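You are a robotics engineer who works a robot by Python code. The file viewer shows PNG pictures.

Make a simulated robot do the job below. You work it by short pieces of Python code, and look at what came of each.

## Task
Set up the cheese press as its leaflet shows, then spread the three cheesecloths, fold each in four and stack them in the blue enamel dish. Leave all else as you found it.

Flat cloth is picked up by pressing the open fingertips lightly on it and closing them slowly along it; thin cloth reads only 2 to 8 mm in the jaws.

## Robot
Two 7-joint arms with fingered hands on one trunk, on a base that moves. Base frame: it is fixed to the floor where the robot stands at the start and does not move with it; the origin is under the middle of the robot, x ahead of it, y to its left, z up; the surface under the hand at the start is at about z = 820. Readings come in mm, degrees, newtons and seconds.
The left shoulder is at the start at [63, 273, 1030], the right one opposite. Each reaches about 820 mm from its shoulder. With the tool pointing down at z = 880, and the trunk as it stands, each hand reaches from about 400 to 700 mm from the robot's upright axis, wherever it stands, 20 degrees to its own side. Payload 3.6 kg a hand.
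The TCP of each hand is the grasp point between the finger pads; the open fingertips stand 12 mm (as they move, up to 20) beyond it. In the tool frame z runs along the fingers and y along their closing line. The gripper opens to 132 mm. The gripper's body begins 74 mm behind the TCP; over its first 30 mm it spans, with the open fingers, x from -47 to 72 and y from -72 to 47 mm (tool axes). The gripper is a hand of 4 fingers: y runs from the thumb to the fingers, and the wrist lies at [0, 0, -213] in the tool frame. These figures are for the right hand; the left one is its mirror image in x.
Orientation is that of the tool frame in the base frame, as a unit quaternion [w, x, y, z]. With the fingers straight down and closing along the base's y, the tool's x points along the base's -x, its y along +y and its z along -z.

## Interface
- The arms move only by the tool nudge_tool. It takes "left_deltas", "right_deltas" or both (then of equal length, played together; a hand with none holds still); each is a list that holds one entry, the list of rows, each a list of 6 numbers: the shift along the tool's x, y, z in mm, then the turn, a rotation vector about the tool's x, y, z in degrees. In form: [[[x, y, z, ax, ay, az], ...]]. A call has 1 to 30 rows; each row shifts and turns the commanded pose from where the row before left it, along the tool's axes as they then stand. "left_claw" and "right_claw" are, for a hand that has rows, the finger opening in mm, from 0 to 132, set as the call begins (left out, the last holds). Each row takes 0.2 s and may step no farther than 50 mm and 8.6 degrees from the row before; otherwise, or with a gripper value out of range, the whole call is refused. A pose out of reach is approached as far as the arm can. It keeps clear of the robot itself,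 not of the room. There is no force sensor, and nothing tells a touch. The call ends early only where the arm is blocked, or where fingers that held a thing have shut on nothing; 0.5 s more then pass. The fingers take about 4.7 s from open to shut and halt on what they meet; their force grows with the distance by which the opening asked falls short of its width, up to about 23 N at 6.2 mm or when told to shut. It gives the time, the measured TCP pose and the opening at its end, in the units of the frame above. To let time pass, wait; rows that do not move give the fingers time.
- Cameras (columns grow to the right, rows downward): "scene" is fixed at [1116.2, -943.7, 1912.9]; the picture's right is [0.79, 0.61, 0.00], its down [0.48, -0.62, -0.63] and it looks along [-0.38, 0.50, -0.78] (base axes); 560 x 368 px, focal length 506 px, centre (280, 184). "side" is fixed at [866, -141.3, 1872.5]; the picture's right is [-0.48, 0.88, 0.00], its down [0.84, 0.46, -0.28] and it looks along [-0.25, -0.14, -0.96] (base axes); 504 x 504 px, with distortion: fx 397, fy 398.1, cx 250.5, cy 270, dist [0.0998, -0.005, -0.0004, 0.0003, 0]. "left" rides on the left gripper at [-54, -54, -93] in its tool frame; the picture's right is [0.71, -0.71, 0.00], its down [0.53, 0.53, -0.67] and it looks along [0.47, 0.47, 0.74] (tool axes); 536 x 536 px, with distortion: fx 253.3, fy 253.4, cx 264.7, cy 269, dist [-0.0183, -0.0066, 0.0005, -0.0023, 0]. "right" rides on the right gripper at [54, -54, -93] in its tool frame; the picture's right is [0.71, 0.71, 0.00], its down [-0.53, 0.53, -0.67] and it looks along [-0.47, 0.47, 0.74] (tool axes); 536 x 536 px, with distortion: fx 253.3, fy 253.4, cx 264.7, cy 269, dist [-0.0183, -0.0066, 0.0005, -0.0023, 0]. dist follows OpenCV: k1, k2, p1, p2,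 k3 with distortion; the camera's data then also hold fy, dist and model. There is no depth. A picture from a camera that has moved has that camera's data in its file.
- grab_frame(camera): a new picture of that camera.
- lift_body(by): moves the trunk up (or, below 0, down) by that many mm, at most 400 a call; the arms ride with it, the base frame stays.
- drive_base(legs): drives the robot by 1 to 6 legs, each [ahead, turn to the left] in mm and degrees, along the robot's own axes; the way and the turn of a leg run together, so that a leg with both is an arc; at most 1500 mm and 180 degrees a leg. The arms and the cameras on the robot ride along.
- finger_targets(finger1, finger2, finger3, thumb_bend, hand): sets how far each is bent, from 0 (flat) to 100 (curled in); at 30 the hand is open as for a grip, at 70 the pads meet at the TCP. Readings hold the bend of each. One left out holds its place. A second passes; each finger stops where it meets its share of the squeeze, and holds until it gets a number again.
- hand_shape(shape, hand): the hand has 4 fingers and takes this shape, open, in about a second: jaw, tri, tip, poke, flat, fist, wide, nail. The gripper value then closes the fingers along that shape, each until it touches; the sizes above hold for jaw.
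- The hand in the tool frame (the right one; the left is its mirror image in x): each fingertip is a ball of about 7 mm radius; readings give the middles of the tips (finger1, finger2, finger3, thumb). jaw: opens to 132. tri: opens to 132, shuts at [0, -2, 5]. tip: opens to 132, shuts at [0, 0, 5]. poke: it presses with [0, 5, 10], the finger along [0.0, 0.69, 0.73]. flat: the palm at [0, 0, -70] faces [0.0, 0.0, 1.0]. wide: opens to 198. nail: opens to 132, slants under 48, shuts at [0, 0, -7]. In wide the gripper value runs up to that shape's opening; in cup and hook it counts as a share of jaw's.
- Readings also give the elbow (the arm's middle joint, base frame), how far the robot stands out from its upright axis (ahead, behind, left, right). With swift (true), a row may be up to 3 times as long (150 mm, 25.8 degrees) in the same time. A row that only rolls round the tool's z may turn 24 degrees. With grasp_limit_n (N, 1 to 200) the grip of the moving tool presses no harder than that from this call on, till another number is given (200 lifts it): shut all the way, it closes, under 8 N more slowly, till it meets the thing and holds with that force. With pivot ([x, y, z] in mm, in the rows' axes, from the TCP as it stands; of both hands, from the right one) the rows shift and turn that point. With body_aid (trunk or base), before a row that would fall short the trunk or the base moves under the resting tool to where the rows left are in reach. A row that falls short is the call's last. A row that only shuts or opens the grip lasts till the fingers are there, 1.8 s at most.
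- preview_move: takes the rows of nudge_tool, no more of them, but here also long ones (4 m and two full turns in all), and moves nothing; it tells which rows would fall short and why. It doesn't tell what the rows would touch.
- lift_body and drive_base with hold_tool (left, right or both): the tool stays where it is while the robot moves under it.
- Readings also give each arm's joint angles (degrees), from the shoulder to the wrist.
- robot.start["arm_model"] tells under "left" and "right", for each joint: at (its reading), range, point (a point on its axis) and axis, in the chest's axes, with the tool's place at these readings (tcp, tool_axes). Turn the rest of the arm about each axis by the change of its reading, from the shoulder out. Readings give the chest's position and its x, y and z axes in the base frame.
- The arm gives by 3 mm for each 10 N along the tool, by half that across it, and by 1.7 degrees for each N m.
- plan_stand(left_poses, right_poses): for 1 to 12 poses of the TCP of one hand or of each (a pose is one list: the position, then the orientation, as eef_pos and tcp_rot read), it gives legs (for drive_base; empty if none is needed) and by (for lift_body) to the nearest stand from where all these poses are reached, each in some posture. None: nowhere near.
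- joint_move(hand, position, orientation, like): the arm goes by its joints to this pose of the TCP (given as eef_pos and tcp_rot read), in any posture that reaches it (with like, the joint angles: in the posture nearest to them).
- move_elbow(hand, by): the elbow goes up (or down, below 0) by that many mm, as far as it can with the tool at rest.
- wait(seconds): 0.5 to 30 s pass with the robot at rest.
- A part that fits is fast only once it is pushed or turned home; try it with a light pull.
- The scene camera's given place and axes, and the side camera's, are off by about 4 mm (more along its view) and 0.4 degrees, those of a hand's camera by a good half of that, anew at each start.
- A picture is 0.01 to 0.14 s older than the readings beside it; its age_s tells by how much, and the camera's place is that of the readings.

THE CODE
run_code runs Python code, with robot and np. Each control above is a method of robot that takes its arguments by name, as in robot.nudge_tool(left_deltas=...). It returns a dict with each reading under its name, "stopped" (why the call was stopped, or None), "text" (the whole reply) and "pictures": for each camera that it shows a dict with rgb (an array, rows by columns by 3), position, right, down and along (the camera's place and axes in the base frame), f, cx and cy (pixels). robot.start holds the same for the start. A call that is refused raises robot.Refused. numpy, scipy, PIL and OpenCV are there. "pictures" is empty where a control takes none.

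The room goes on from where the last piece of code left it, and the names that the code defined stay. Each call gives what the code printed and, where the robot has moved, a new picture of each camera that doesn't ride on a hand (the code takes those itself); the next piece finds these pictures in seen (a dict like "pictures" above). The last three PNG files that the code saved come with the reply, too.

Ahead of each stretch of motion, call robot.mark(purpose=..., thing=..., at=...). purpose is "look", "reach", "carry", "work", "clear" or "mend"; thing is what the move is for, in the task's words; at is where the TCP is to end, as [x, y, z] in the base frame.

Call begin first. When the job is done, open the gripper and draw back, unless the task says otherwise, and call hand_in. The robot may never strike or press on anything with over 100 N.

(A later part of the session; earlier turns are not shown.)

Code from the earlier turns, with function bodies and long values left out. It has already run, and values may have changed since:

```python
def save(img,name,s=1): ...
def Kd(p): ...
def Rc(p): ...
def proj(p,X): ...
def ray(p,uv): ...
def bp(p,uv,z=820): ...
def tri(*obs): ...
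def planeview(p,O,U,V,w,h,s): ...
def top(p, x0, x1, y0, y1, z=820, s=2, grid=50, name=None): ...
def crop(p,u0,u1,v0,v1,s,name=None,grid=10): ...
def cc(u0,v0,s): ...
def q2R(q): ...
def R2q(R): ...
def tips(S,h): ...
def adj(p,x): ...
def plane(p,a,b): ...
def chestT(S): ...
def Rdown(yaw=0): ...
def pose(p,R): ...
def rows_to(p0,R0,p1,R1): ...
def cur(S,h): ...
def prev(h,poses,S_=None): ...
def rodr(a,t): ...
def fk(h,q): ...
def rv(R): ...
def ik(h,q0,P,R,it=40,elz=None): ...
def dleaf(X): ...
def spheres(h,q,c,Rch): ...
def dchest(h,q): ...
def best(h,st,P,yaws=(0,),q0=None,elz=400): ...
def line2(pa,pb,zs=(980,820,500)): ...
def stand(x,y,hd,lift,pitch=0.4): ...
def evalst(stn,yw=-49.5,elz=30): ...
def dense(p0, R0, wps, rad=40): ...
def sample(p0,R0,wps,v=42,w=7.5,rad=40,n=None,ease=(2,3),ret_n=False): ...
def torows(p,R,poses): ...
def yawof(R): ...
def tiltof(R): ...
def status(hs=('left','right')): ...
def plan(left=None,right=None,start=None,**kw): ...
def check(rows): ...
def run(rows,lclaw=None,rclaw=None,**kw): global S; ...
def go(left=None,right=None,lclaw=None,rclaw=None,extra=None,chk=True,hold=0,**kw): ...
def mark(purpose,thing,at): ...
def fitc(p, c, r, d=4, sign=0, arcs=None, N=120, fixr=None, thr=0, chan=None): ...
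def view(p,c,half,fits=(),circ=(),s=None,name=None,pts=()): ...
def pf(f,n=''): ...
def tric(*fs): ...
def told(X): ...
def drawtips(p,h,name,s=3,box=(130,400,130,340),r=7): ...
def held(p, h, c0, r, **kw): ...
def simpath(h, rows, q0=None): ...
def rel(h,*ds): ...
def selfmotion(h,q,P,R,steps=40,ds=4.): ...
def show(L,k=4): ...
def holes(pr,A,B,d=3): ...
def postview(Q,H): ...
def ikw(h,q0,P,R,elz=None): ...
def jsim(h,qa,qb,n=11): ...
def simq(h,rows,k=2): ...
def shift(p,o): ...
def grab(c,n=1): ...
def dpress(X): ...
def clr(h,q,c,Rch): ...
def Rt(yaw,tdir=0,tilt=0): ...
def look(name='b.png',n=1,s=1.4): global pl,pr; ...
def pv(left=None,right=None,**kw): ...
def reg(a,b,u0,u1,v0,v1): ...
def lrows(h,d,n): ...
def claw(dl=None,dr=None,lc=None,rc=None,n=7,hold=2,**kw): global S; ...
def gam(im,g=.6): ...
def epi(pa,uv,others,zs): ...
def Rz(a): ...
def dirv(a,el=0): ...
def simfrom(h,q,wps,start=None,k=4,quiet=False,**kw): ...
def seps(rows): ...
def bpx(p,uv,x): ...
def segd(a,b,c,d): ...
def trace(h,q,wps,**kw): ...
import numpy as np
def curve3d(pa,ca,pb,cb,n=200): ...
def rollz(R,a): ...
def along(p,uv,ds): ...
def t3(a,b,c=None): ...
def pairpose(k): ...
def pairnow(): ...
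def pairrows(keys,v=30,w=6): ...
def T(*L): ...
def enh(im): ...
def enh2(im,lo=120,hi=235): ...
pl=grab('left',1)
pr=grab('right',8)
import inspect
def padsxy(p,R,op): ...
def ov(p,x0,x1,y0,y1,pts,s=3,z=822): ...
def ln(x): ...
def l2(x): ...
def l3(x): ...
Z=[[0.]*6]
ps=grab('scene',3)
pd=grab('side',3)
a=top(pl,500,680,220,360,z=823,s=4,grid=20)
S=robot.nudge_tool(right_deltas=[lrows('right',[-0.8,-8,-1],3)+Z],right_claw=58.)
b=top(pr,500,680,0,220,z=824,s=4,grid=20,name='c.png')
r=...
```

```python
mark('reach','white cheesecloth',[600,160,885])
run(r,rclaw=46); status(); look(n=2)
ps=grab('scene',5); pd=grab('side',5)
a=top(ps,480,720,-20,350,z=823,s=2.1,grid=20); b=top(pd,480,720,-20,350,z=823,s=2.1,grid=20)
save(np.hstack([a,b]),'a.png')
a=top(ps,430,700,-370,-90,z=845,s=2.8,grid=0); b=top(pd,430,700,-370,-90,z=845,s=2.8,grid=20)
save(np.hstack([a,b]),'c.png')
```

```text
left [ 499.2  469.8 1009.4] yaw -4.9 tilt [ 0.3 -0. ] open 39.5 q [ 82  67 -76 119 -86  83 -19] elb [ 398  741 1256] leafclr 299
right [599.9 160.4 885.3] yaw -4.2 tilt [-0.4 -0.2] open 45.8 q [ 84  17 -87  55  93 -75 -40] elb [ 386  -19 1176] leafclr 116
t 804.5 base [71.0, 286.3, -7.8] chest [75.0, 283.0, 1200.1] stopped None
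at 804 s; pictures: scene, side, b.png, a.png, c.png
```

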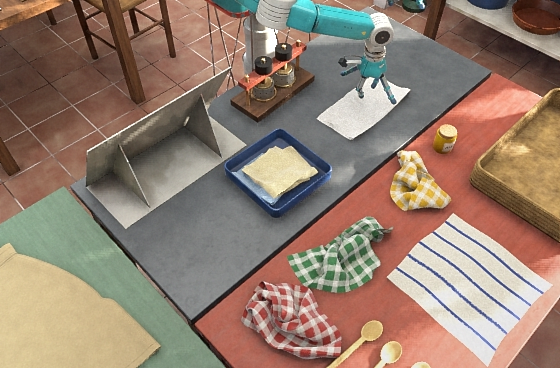

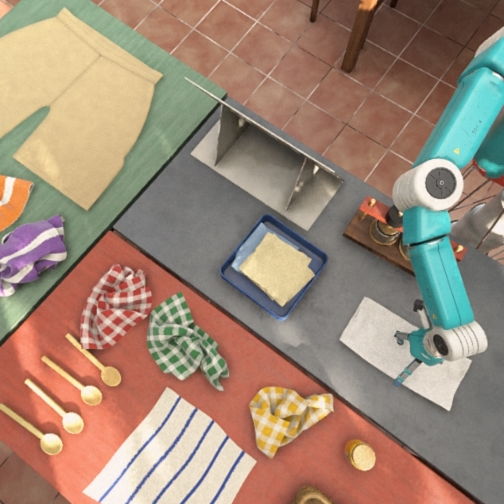

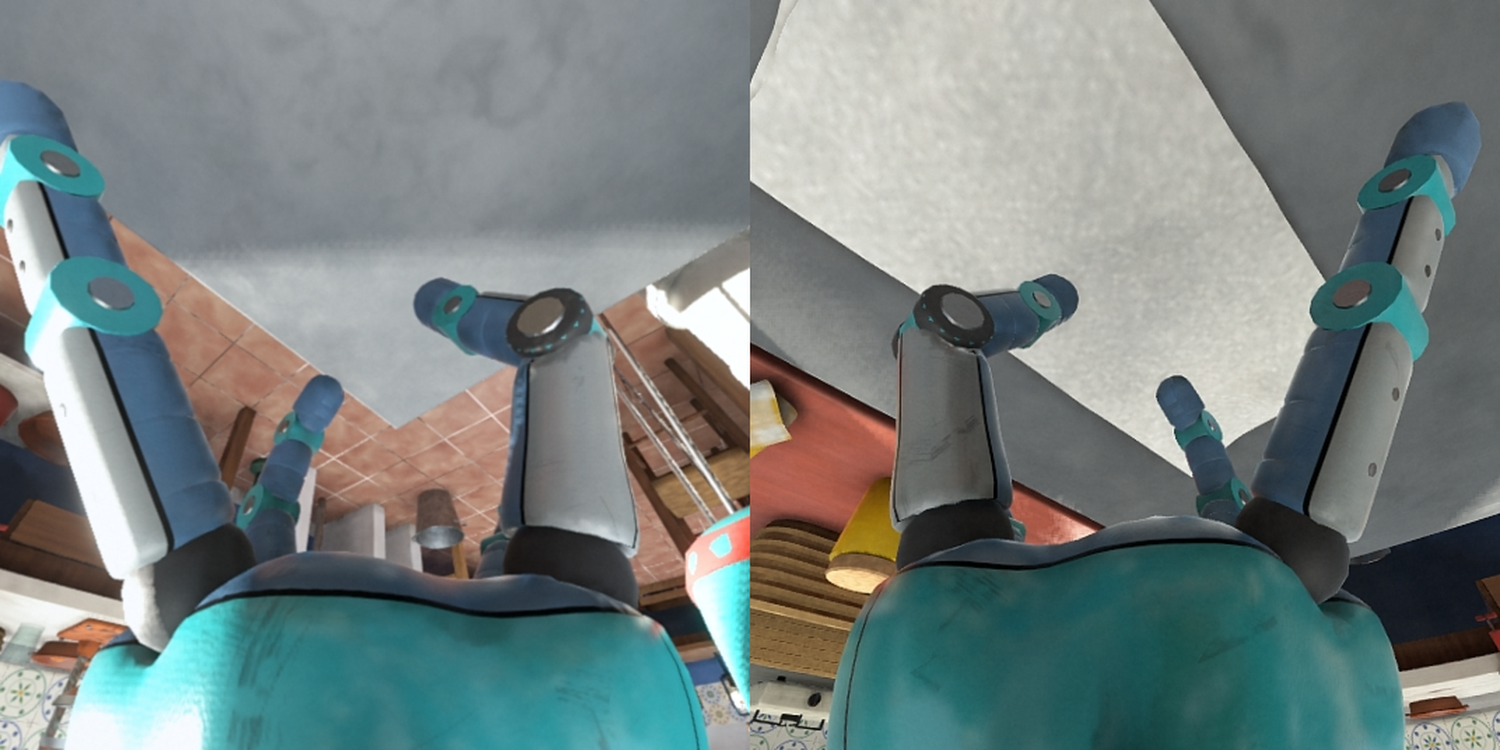

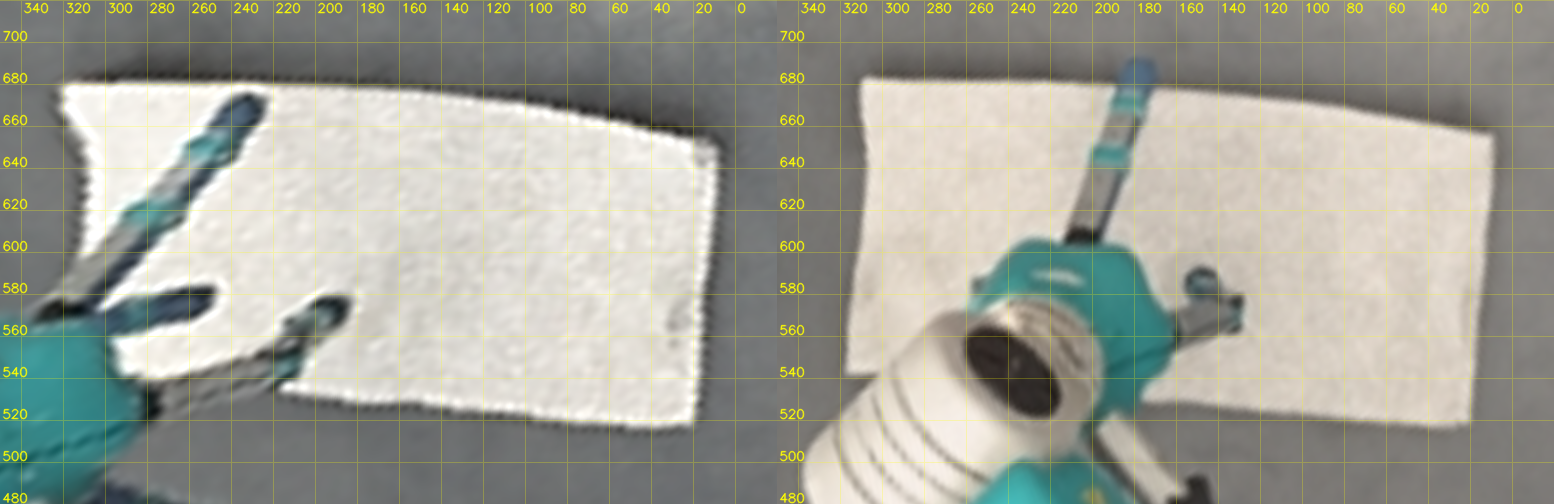

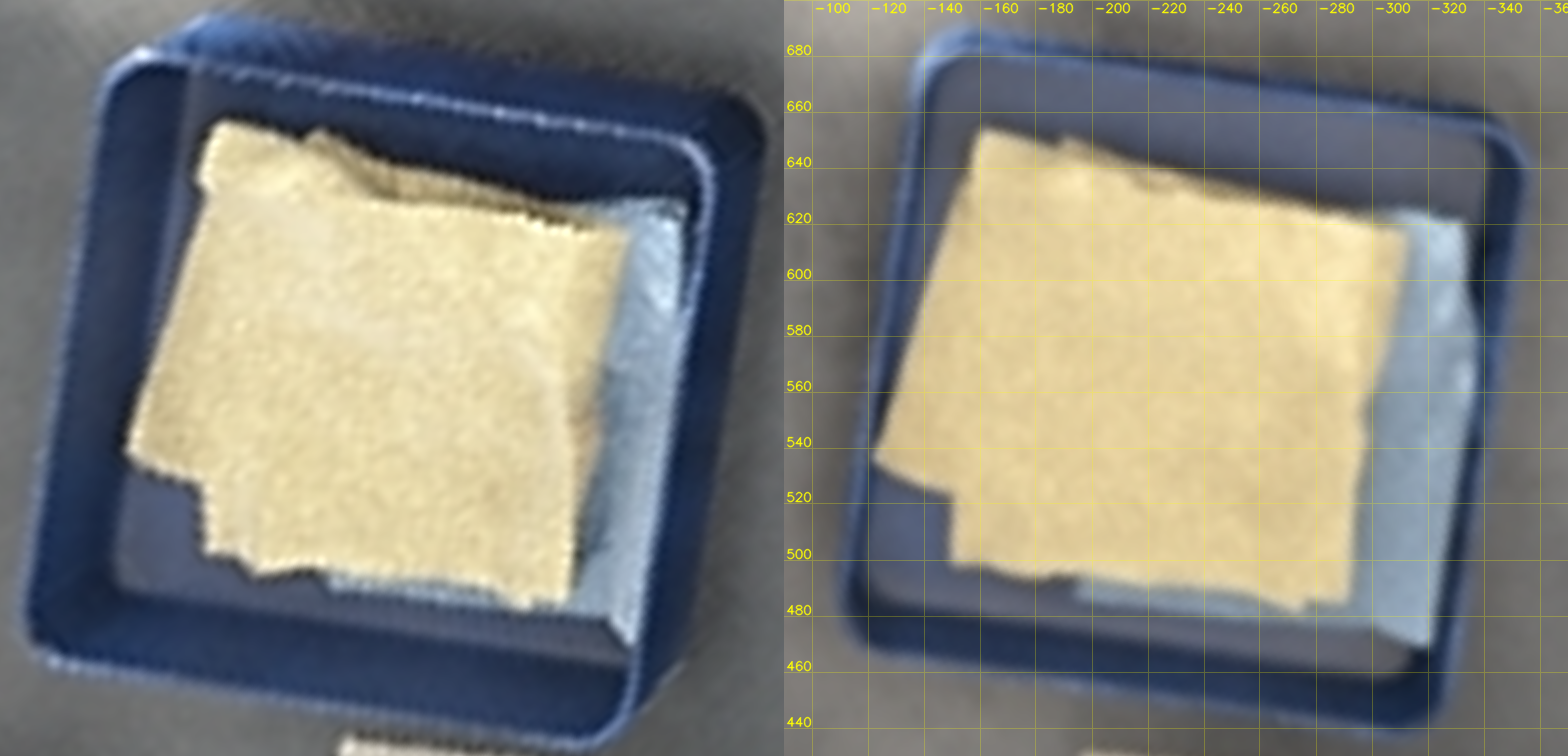

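```python
q=S['right_joint angles']
for R in [Rdown(-8),Rt(-8,-98,15),Rt(-8,-98,25),Rt(-8,-130,20)]:
    wp=[((560,-100,930),R),((543,-137,880),R),((543,-137,838),R),((508,-138,838),R)]
    print(simfrom('right',q,wp,quiet=True,v=25))
    r=pv(right=wp,v=40)
T((ps,tuple(proj(ps,(535,-122,845)))),(pd,tuple(proj(pd,(535,-122,845)))))
crop(pd,225,325,220,320,9,'a.png',grid=10); crop(ps,230,330,135,215,9,'c.png',grid=10)
```

```text
(array([ 68.99895079,  61.31690796, -89.98616684,  84.7667342 ,
        89.50554351, -62.46405717, -52.01511616]), -15, 0)
12 every row is in reach
(array([ 75.47102669,  54.92643581, -98.66953912,  85.77793321,
        80.20715528, -69.69549899, -39.12527502]), 8, 0)
12 every row is in reach
(array([  78.52342757,   49.29907266, -103.953807  ,   84.38789491,
         76.57252517,  -75.38781916,  -32.84494126]), 22, 0)
13 every row is in reach
(array([ 75.17547617,  48.34862861, -97.32019344,  72.93566482,
        88.81819894, -79.12761894, -48.88966749]), 14, 0)
12 every row is in reach
[ 535. -122.  845.] [[0.0, 0.0], [0.0, 0.0]]
at 804 s; pictures: scene, side, a.png, c.png
```

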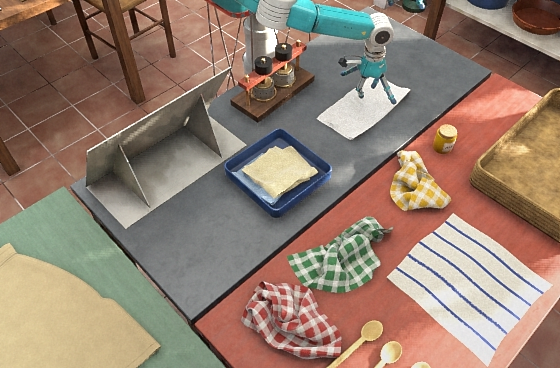

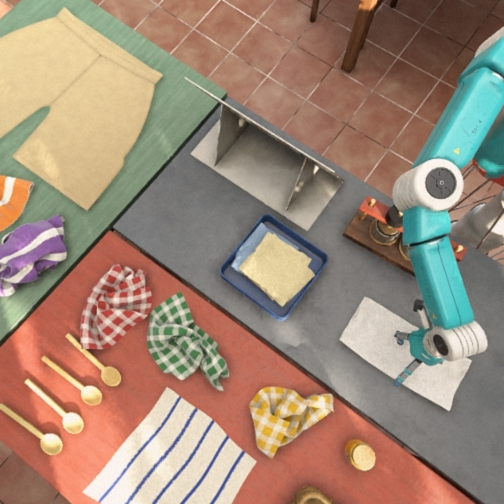

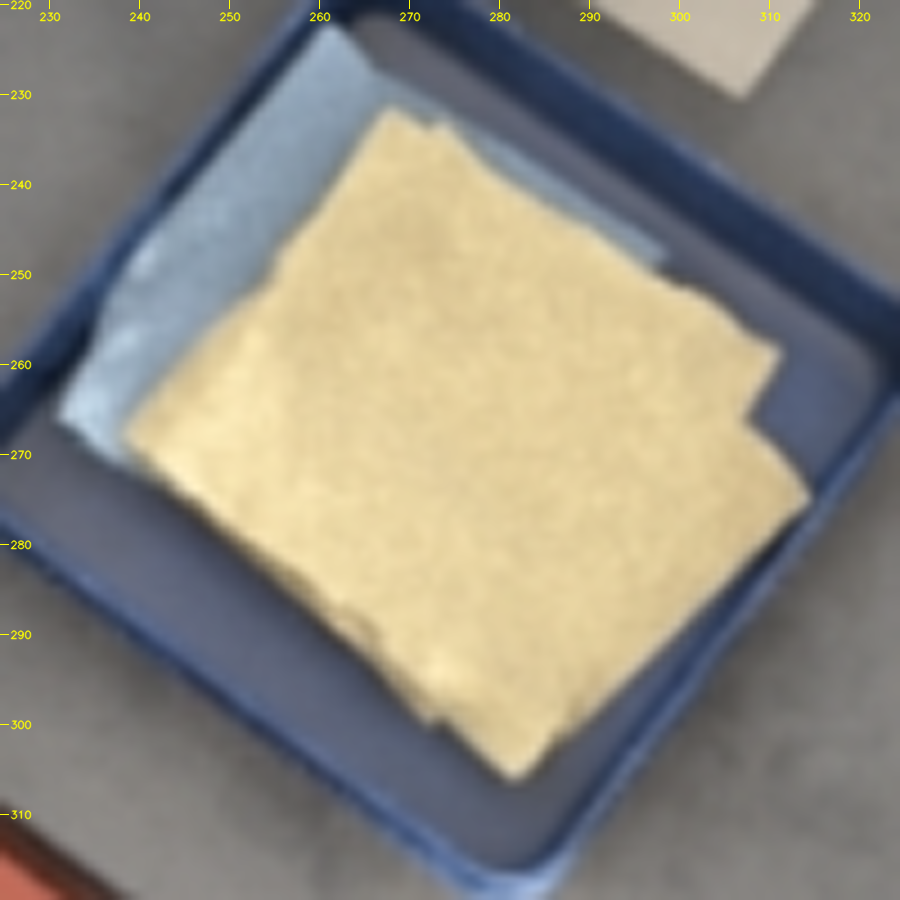

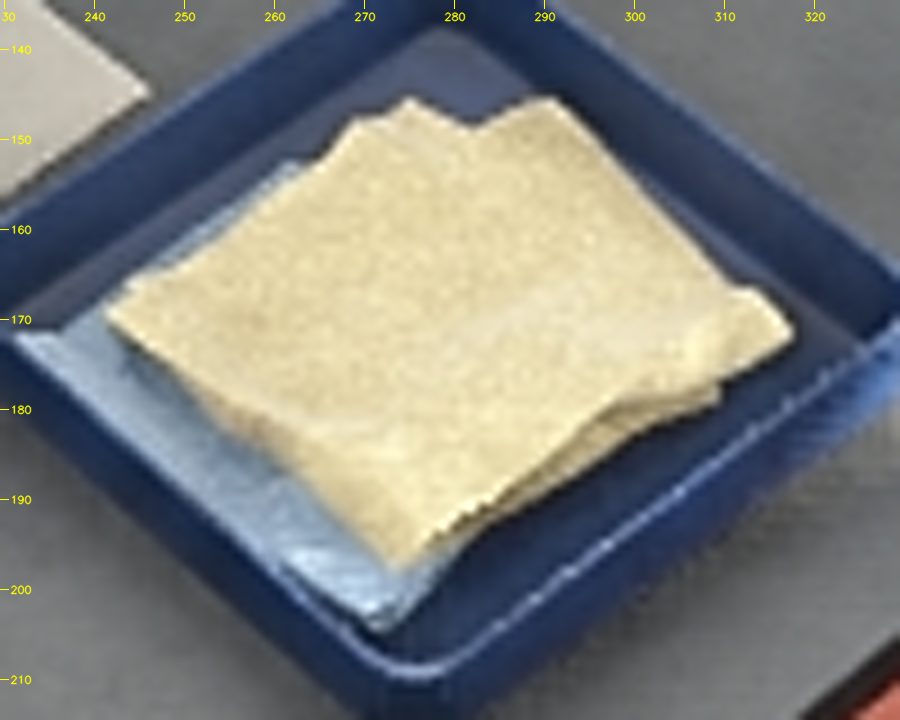

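```python
mark('mend','cream cheesecloth',[545,-125,920])
S=robot.hand_shape(shape='poke',hand='right'); status(['right'])
print(S['right_fingertips'],S['right_bend'])
pr=grab('right',2); save(pr['rgb'],'b.png',1.5)
ps=grab('scene',4); crop(ps,330,410,40,120,10,'a.png',grid=0)
pd=grab('side',4); crop(pd,385,475,295,390,9,'c.png',grid=0)
```

```text
right [599.9 160.  885.2] yaw -4.2 tilt [-0.4 -0.2] open 0.0 q [ 84  17 -87  55  93 -75 -40] elb [ 386  -19 1176] leafclr 116
t 806.1 base [71.0, 286.3, -7.8] chest [74.9, 283.1, 1200.1] stopped None
[[16.7, 0.1, -23.6], [0.6, 16.7, -23.5], [-17.8, 0.3, -24.8], [-0.5, 1.1, 5.0]] [77.0, 76.0, 76.0, 92.0]
at 806 s; pictures: scene, side, b.png, a.png, c.png
```

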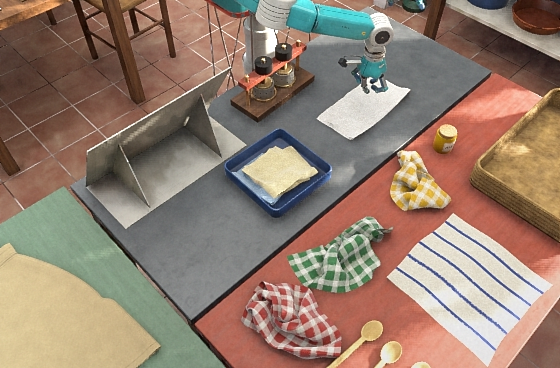

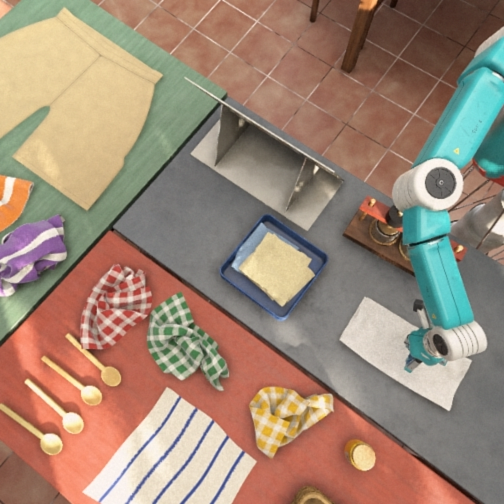

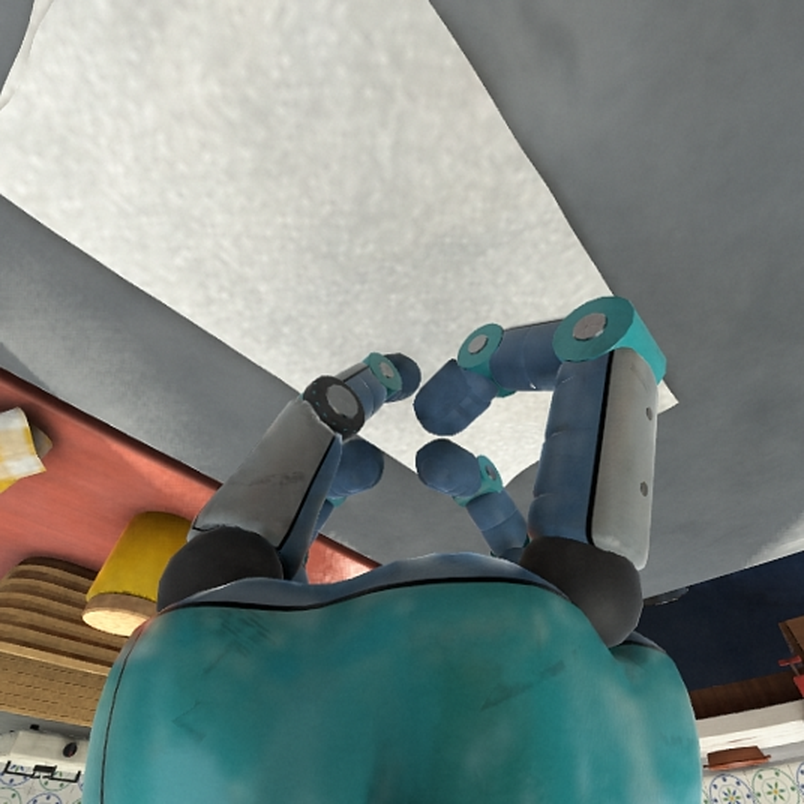

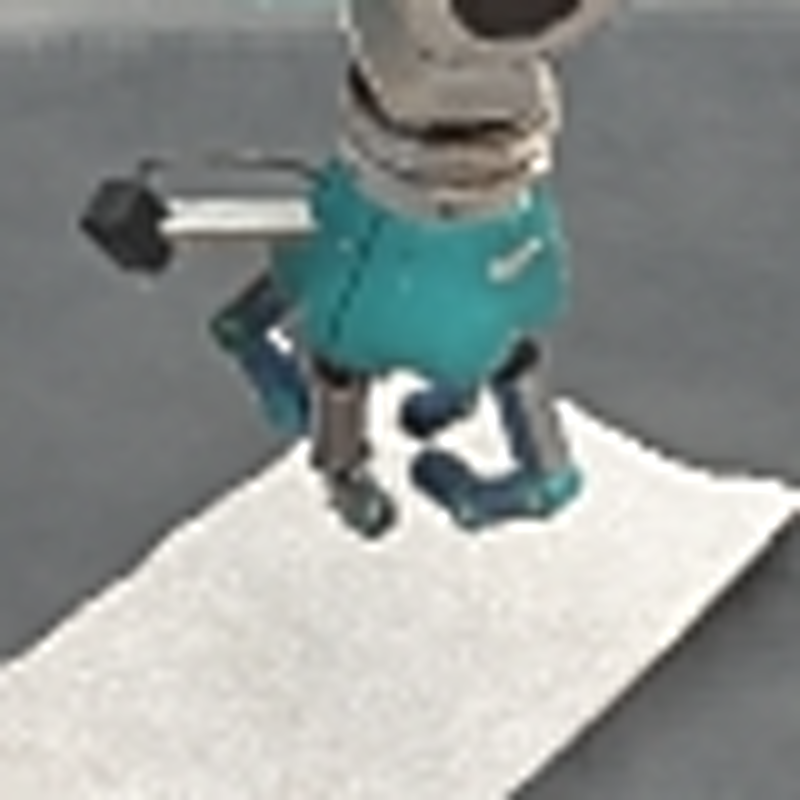

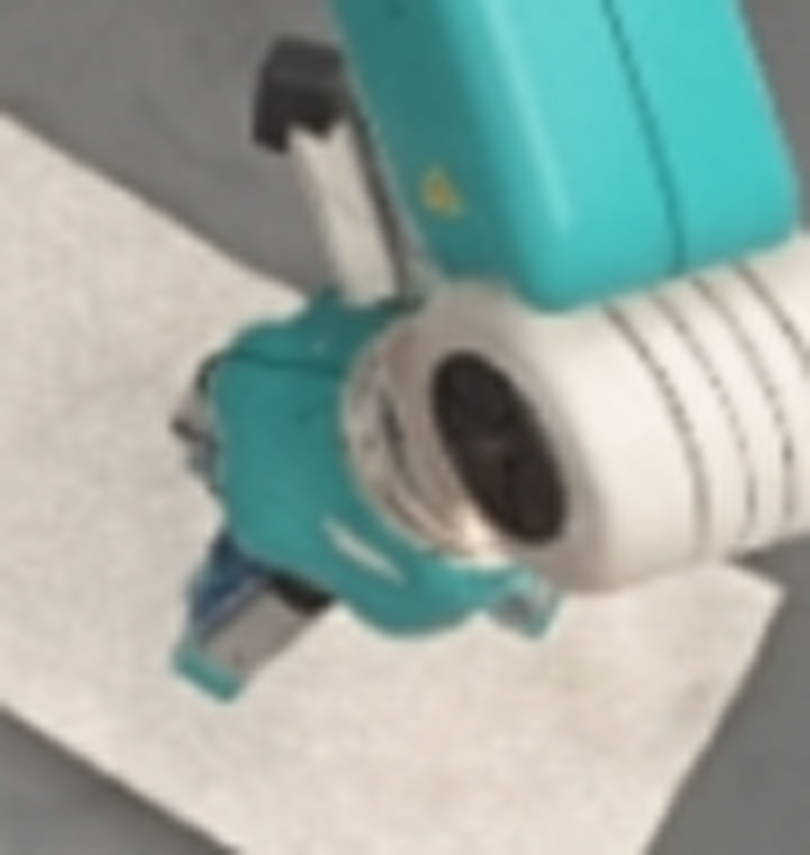

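```python
p,R=cur(S,'right')
def onplane(pic,uv,axis,val):
    a=bp(pic,uv,900.);b=bp(pic,uv,800.);a=R.T@(a-p);b=R.T@(b-p);t=(val-a[axis])/(b[axis]-a[axis]);return np.round(a+t*(b-a))
for uv in[(592,327),(480,343)]: print('f1',onplane(pr,np.array(uv)/1.5,1,-11))
print('f1 tip',onplane(pr,np.array((440,405))/1.5,1,0))
for uv in[(340,400),(384,372)]: print('th',onplane(pr,np.array(uv)/1.5,0,11))
for uv in[(386,89.5),(377,91)]: print('f3 scene',onplane(ps,uv,1,-8))
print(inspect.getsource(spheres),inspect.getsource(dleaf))
# dish rim corners
for uv in [(324,264),(286,319),(220,272),(262,214)]: print(np.round(bp(pd,uv,860)))
T((pd,(314.6,275)),(ps,(290.6,145.6)))
T((pd,(311,258.3)),(ps,(275,145.6)))
```

```text
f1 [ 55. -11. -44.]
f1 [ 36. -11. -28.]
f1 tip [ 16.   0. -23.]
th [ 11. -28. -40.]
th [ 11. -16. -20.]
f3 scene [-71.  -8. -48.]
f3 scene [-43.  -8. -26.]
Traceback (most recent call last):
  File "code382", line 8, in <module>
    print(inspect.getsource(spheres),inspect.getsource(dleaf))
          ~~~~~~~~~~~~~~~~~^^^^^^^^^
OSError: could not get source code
at 806 s; pictures: none, as the robot has not moved
```

```python
for uv in [(324,264),(286,319),(220,272),(262,214)]: print(np.round(bp(pd,uv,860)))
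T((pd,(314.6,275)),(ps,(290.6,145.6)))
T((pd,(311,258.3)),(ps,(275,145.6)))
S=robot.finger_targets(finger2=0,hand='right'); print(S['right_fingertips'],S['right_bend'])
S=robot.move_elbow(hand='right',by=70); status(['right'])
q=S['right_joint angles']
for R in [Rt(-8,-150,12),Rt(-8,-140,12)]:
    wp=[((560,-100,930),R),((543,-137,880),R),((543,-137,838),R),((508,-138,838),R)]
    print(simfrom('right',q,wp,quiet=False,v=25))
    r=pv(right=wp,v=40)
```

```text
[ 501. -113.  860.]
[ 681. -135.  860.]
[ 653. -346.  860.]
[ 453. -327.  860.]
[ 529. -122.  826.] [[0.1, -0.3], [0.3, 0.2]]
[ 492. -151.  827.] [[-0.0, 0.2], [-0.1, -0.1]]
[[20.3, -0.7, -26.1], [0.2, 34.9, -13.4], [-19.8, 0.7, -27.4], [0.0, -0.1, 4.6]] [76.0, 57.0, 76.0, 91.0]
right [600.9 158.9 885.1] yaw -3.8 tilt [-0.2 -0.1] open 22.6 q [ 101   12 -125   54  134  -56  -49] elb [ 388   26 1245] leafclr 143
t 808.9 base [71.0, 286.3, -7.8] chest [75.1, 282.4, 1201.0] stopped None
[599 150 887] [ 101   13 -125   55  134  -56  -50] [ 389   20 1246] 143 0
[585  59 902] [ 102   25 -128   64  133  -57  -53] [ 383  -39 1274] 136 0
[570 -38 919] [ 103   35 -130   67  133  -62  -60] [ 368  -92 1289] 133 0
[ 549 -124  898] [  99   42 -133   66  131  -62  -67] [ 354 -133 1275] 105 0
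[ 515 -138  838] [  94   43 -136   71  128  -53  -65] [ 351 -146 1251] 61 0
[ 508 -138  838] [  95   43 -137   74  127  -51  -64] [ 349 -149 1256] 59 0
(array([  94.59400738,   43.48519746, -136.60604064,   73.74979399,
        127.14616734,  -51.40480546,  -63.59182954]), 59, 0)
12 every row is in reach
[599 150 887] [ 101   13 -125   55  134  -56  -50] [ 389   20 1246] 143 0
[585  59 902] [ 103   24 -128   65  133  -57  -52] [ 383  -37 1276] 136 0
[570 -38 919] [ 104   35 -131   69  132  -60  -58] [ 368  -89 1293] 131 0
[ 549 -124  898] [ 100   41 -135   68  129  -60  -65] [ 355 -130 1281] 108 0
[ 515 -138  838] [  95   42 -138   73  126  -50  -62] [ 353 -142 1257] 65 0
[ 508 -138  838] [  96   43 -138   76  125  -49  -61] [ 351 -144 1261] 63 0
(array([  95.87391389,   42.81299948, -138.3488344 ,   75.65802891,
        125.46954702,  -49.31759975,  -60.74607082]), 63, 0)
12 every row is in reach
at 809 s; pictures: scene, side
```

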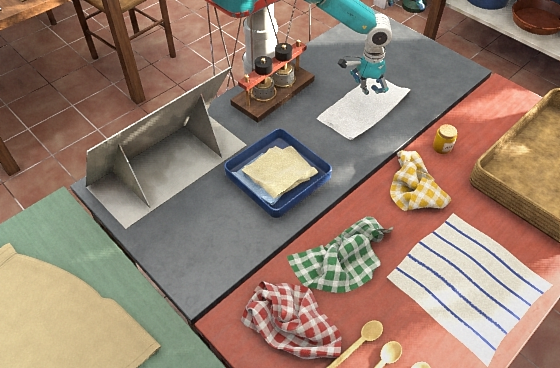

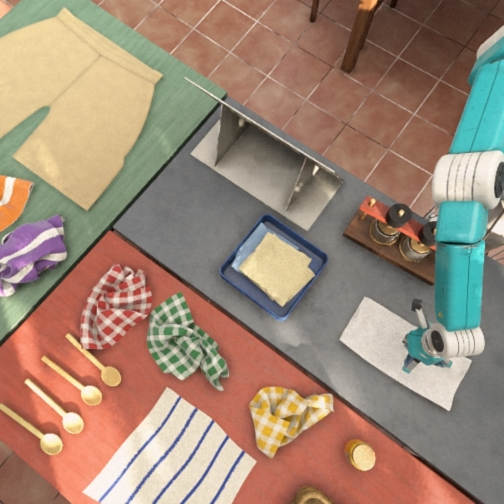

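```python
mark('mend','cream cheesecloth',[541,-140,900])
RP=Rt(-8,-160,11)
go(right=[((565,-60,925),RP),((541,-140,900),RP)],v=30)
print(S['right_fingertips'],S['right_bend'])
pr=grab('right',3); save(pr['rgb'],'b.png',1.8)
top(pr,450,680,-260,-90,z=828,s=4,grid=20,name='a.png');
```

```text
right [ 538.7 -139.   899.1] yaw -8.5 tilt [-10.4  -4. ] open 22.6 q [  94   49 -123   69  122  -65  -66] elb [ 335 -168 1265] leafclr 84
t 812.0 base [71.0, 286.3, -7.8] chest [75.1, 283.1, 1200.5] stopped None
[[20.3, -0.7, -26.1], [-0.1, 94.9, -8.1], [-19.8, 0.7, -27.4], [0.0, -0.1, 4.6]] [76.0, 8.0, 76.0, 91.0]
at 812 s; pictures: scene, side, b.png, a.png
```

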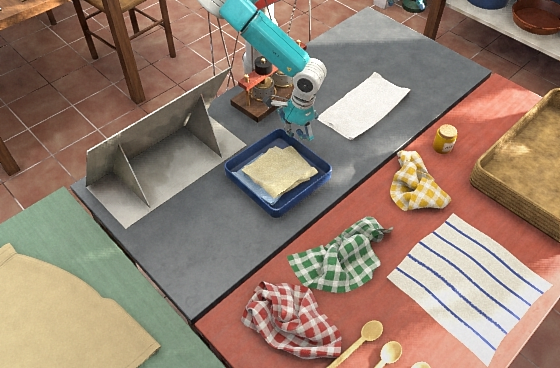

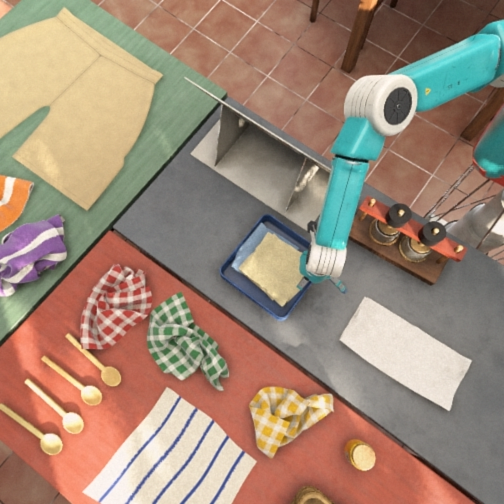

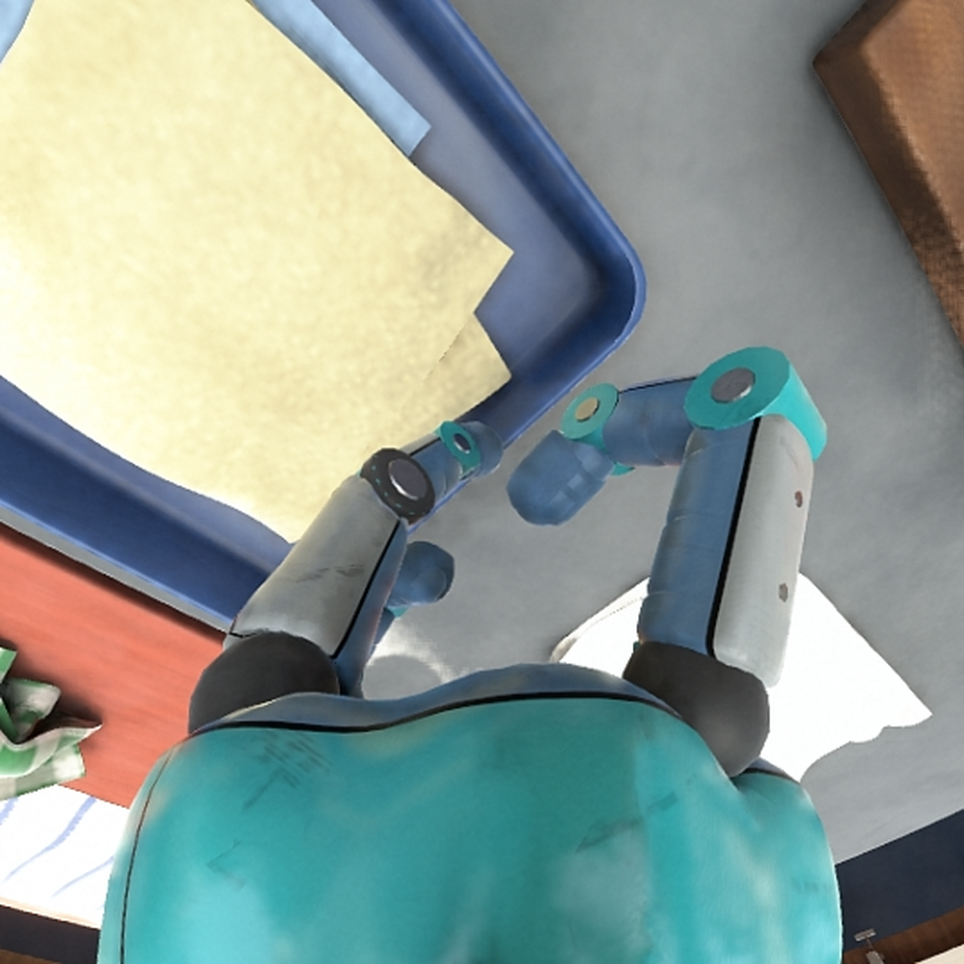

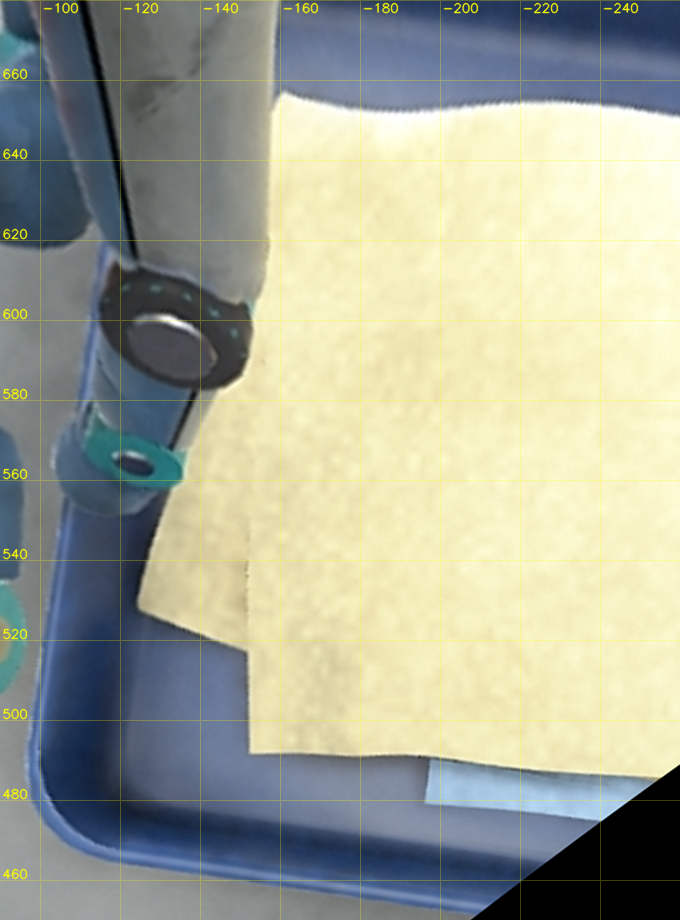

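```python
RP=Rt(-14,-170,10)
mark('mend','cream cheesecloth',[538,-140,836])
go(right=[((539,-140,865),RP),((538.5,-140,835.5),RP)],v=10)
print(tips(S,'right').round(1))
pr=grab('right',2); save(pr['rgb'],'b.png',1.8)
```

```text
right [ 539.2 -139.   836.8] yaw -14.5 tilt [-9.7 -1.6] open 22.4 q [  87   45 -123   63  124  -60  -63] elb [ 343 -162 1221] leafclr 44
t 814.2 base [71.0, 286.3, -7.8] chest [74.9, 283.1, 1200.5] stopped None
[[ 524.  -133.9  865.7]
 [ 564.8  -42.8  841.8]
 [ 562.9 -142.5  860.7]
 [ 538.2 -138.5  832.1]]
at 814 s; pictures: scene, side, b.png
```

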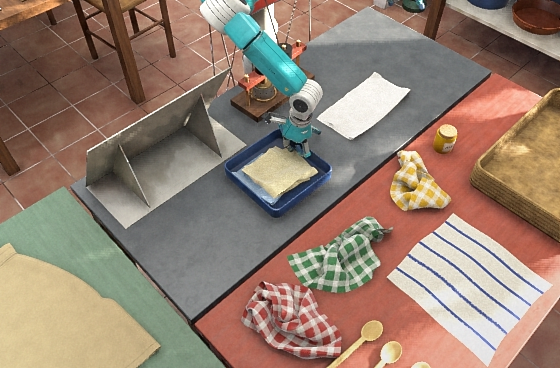

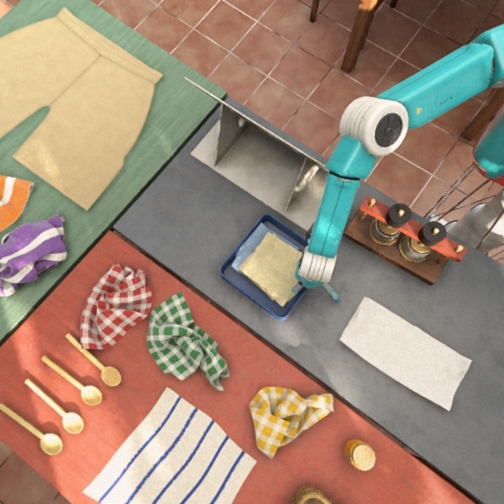

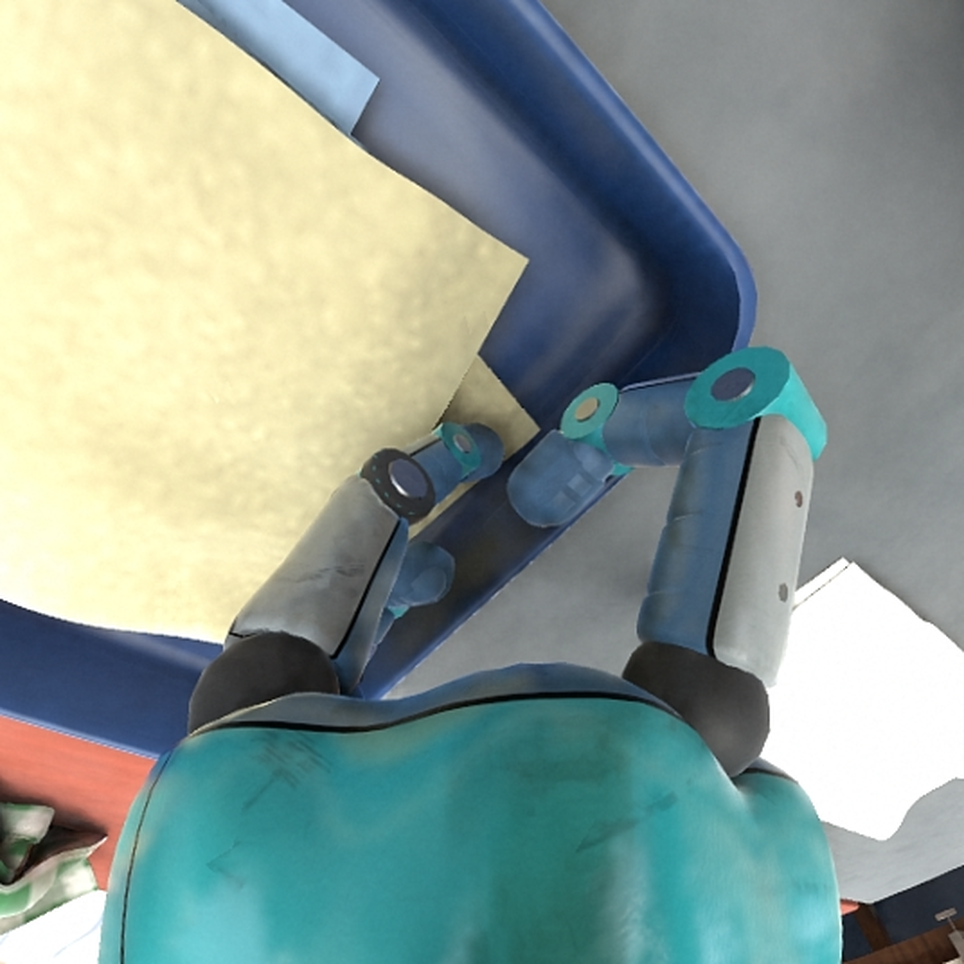

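```python
mark('mend','cream cheesecloth',[517,-143,836])
pr0=pr
S=robot.nudge_tool(right_deltas=[lrows('right',[-22,-4,-0.3],5)]); status(['right'])
pr=grab('right',2); save(pr['rgb'],'b.png',1.8)
a=top(pr0,450,680,-260,-90,z=828,s=3.5,grid=20);b=top(pr,450,680,-260,-90,z=828,s=3.5,grid=20); save(np.hstack([a,b]),'a.png')
```

```text
right [ 517.4 -143.6  836.2] yaw -14.4 tilt [-9.6 -1.6] open 21.9 q [  88   49 -124   70  121  -57  -60] elb [ 333 -177 1232] leafclr 38
t 816.0 base [71.0, 286.3, -7.8] chest [74.8, 283.4, 1200.5] stopped None
at 816 s; pictures: scene, side, b.png, a.png
```

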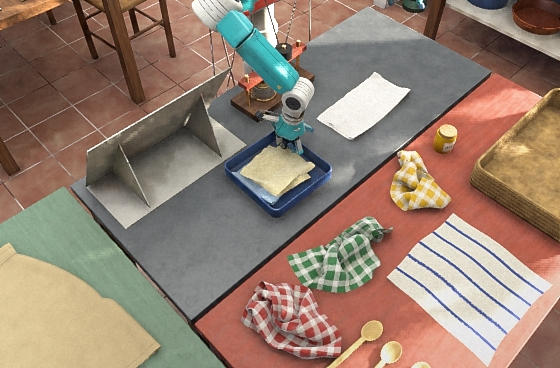

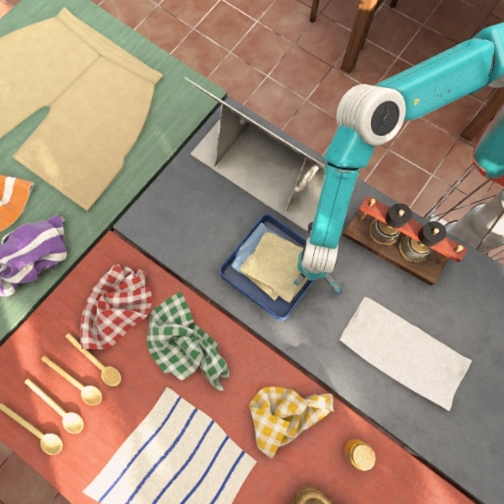

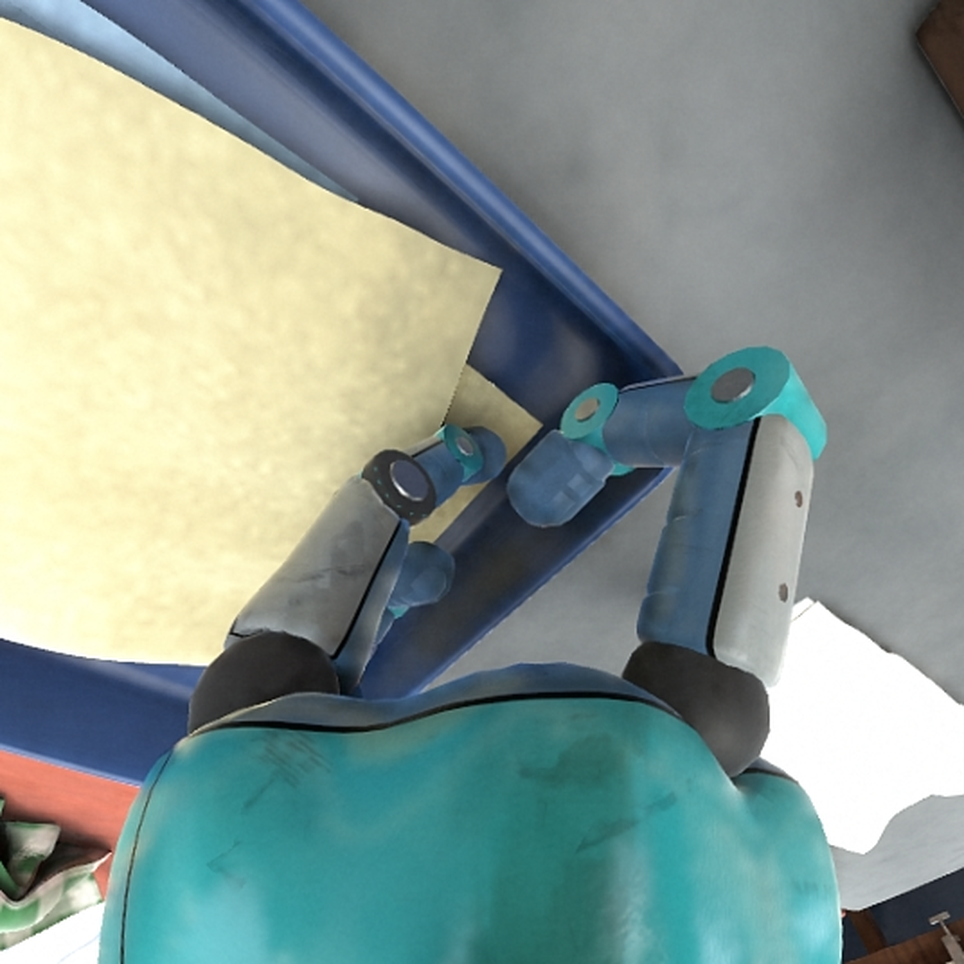

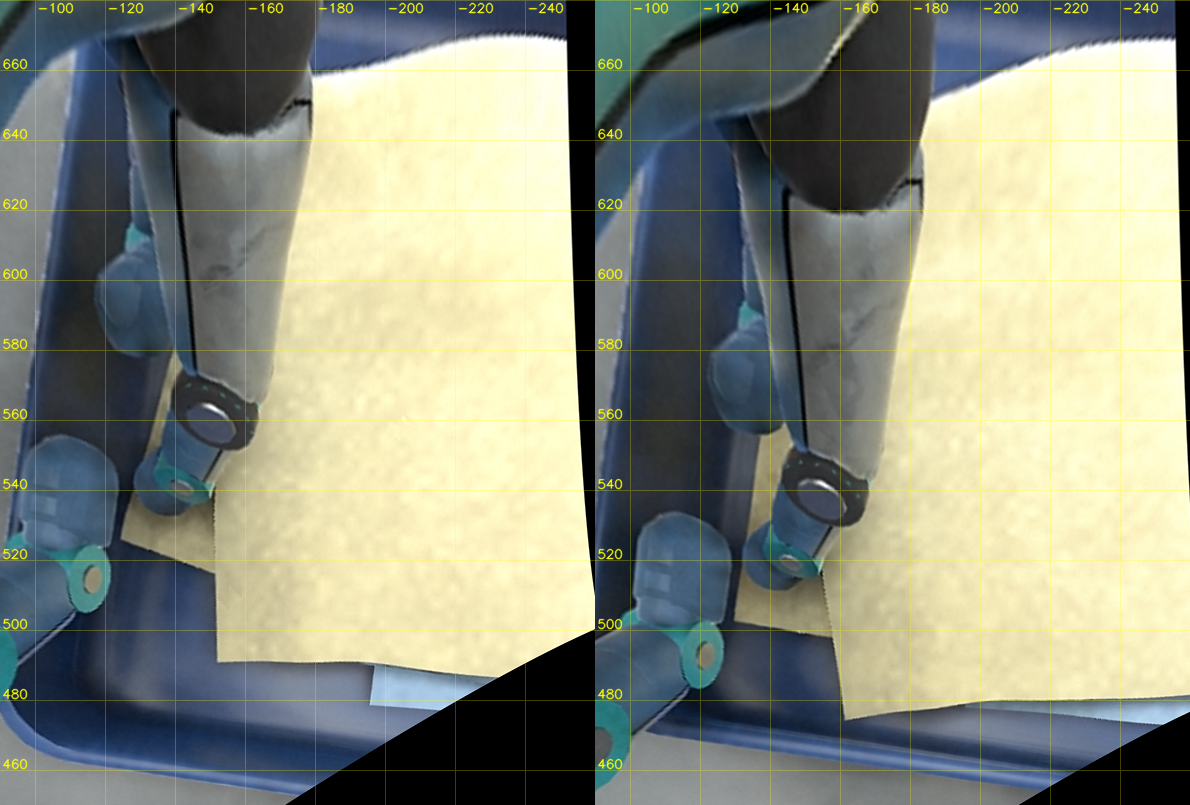

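```python
ps=grab('scene',5); pd=grab('side',5)
a=top(ps,430,700,-370,-90,z=838,s=2.8,grid=20); b=top(pd,430,700,-370,-90,z=838,s=2.8,grid=20)
save(np.hstack([a,b]),'c.png'); crop(ps,230,330,135,215,9,'a.png',grid=10)
```

```text
at 816 s; pictures: c.png, a.png
```

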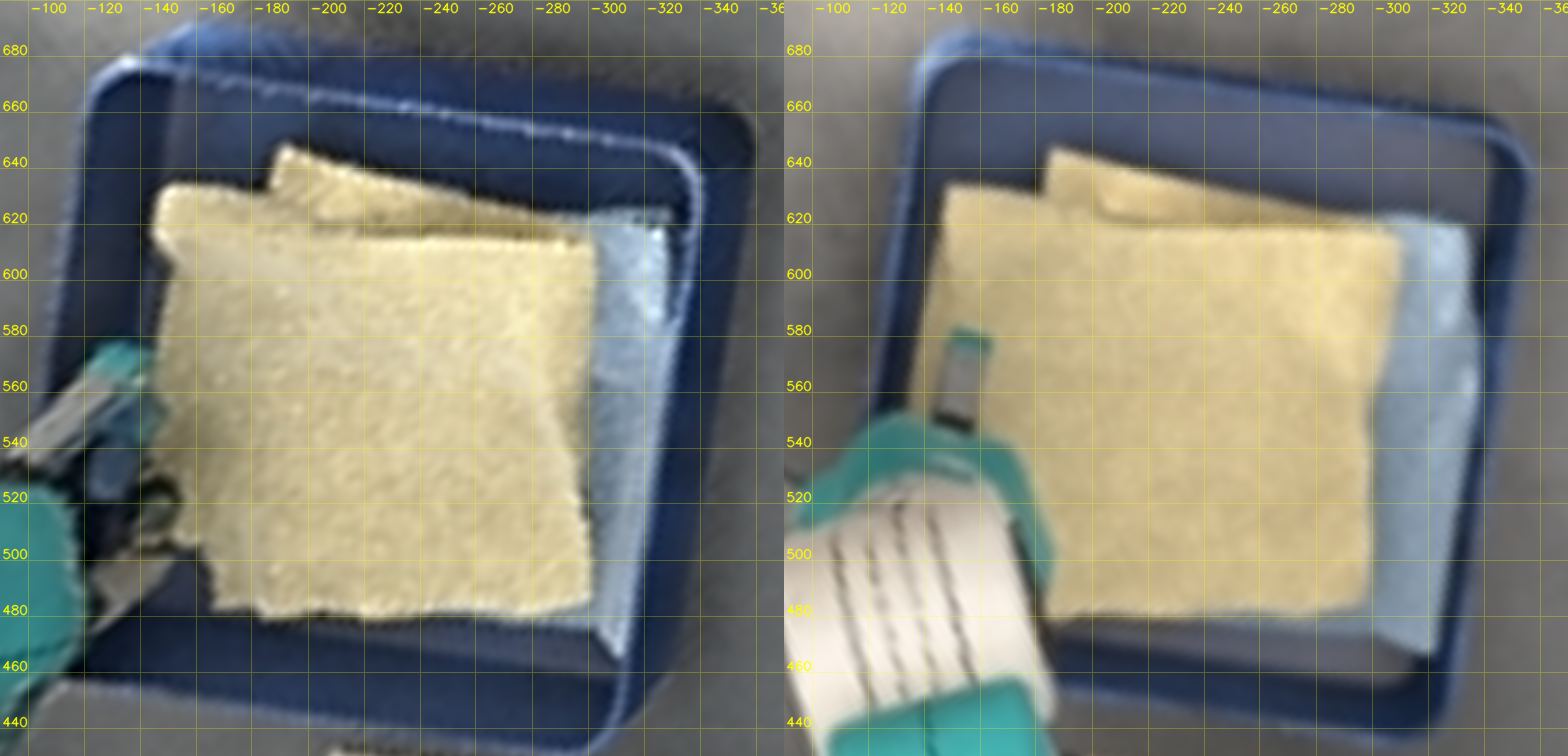

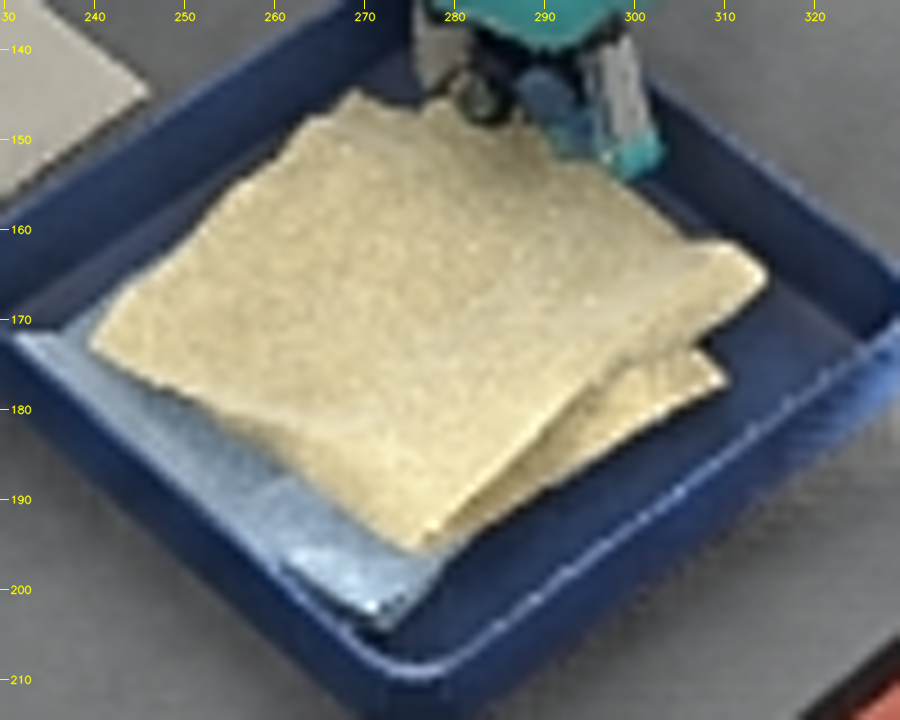

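```python
S=robot.nudge_tool(right_deltas=[lrows('right',[1,-12,0],4)]); status(['right'])
pr1=grab('right',2)
mark('clear','cream cheesecloth',[525,-150,900])
go(right=[((520,-155,865),RP),((535,-140,905),RP)],v=14)
pr=grab('right',3); save(pr['rgb'],'b.png',1.8)
a=top(pr1,450,680,-260,-90,z=828,s=3.5,grid=20);b=top(pr,450,680,-260,-90,z=828,s=3.5,grid=20); save(np.hstack([a,b]),'a.png')
ps=grab('scene',5); pd=grab('side',5)
a=top(ps,430,700,-370,-90,z=838,s=2.8,grid=20); b=top(pd,430,700,-370,-90,z=838,s=2.8,grid=20)
save(np.hstack([a,b]),'c.png')
```

```text
right [ 518.5 -155.   836.1] yaw -14.4 tilt [-9.7 -1.6] open 21.8 q [  87   49 -123   68  121  -58  -62] elb [ 330 -181 1229] leafclr 34
t 817.2 base [71.0, 286.3, -7.8] chest [74.9, 283.3, 1200.5] stopped None
right [ 534.6 -140.8  904.2] yaw -14.5 tilt [-9.7 -1.6] open 22.6 q [  95   51 -122   71  123  -64  -61] elb [ 328 -177 1270] leafclr 82
t 819.4 base [71.0, 286.3, -7.8] chest [75.0, 283.2, 1201.0] stopped None
at 819 s; pictures: scene, side, b.png, a.png, c.png
```

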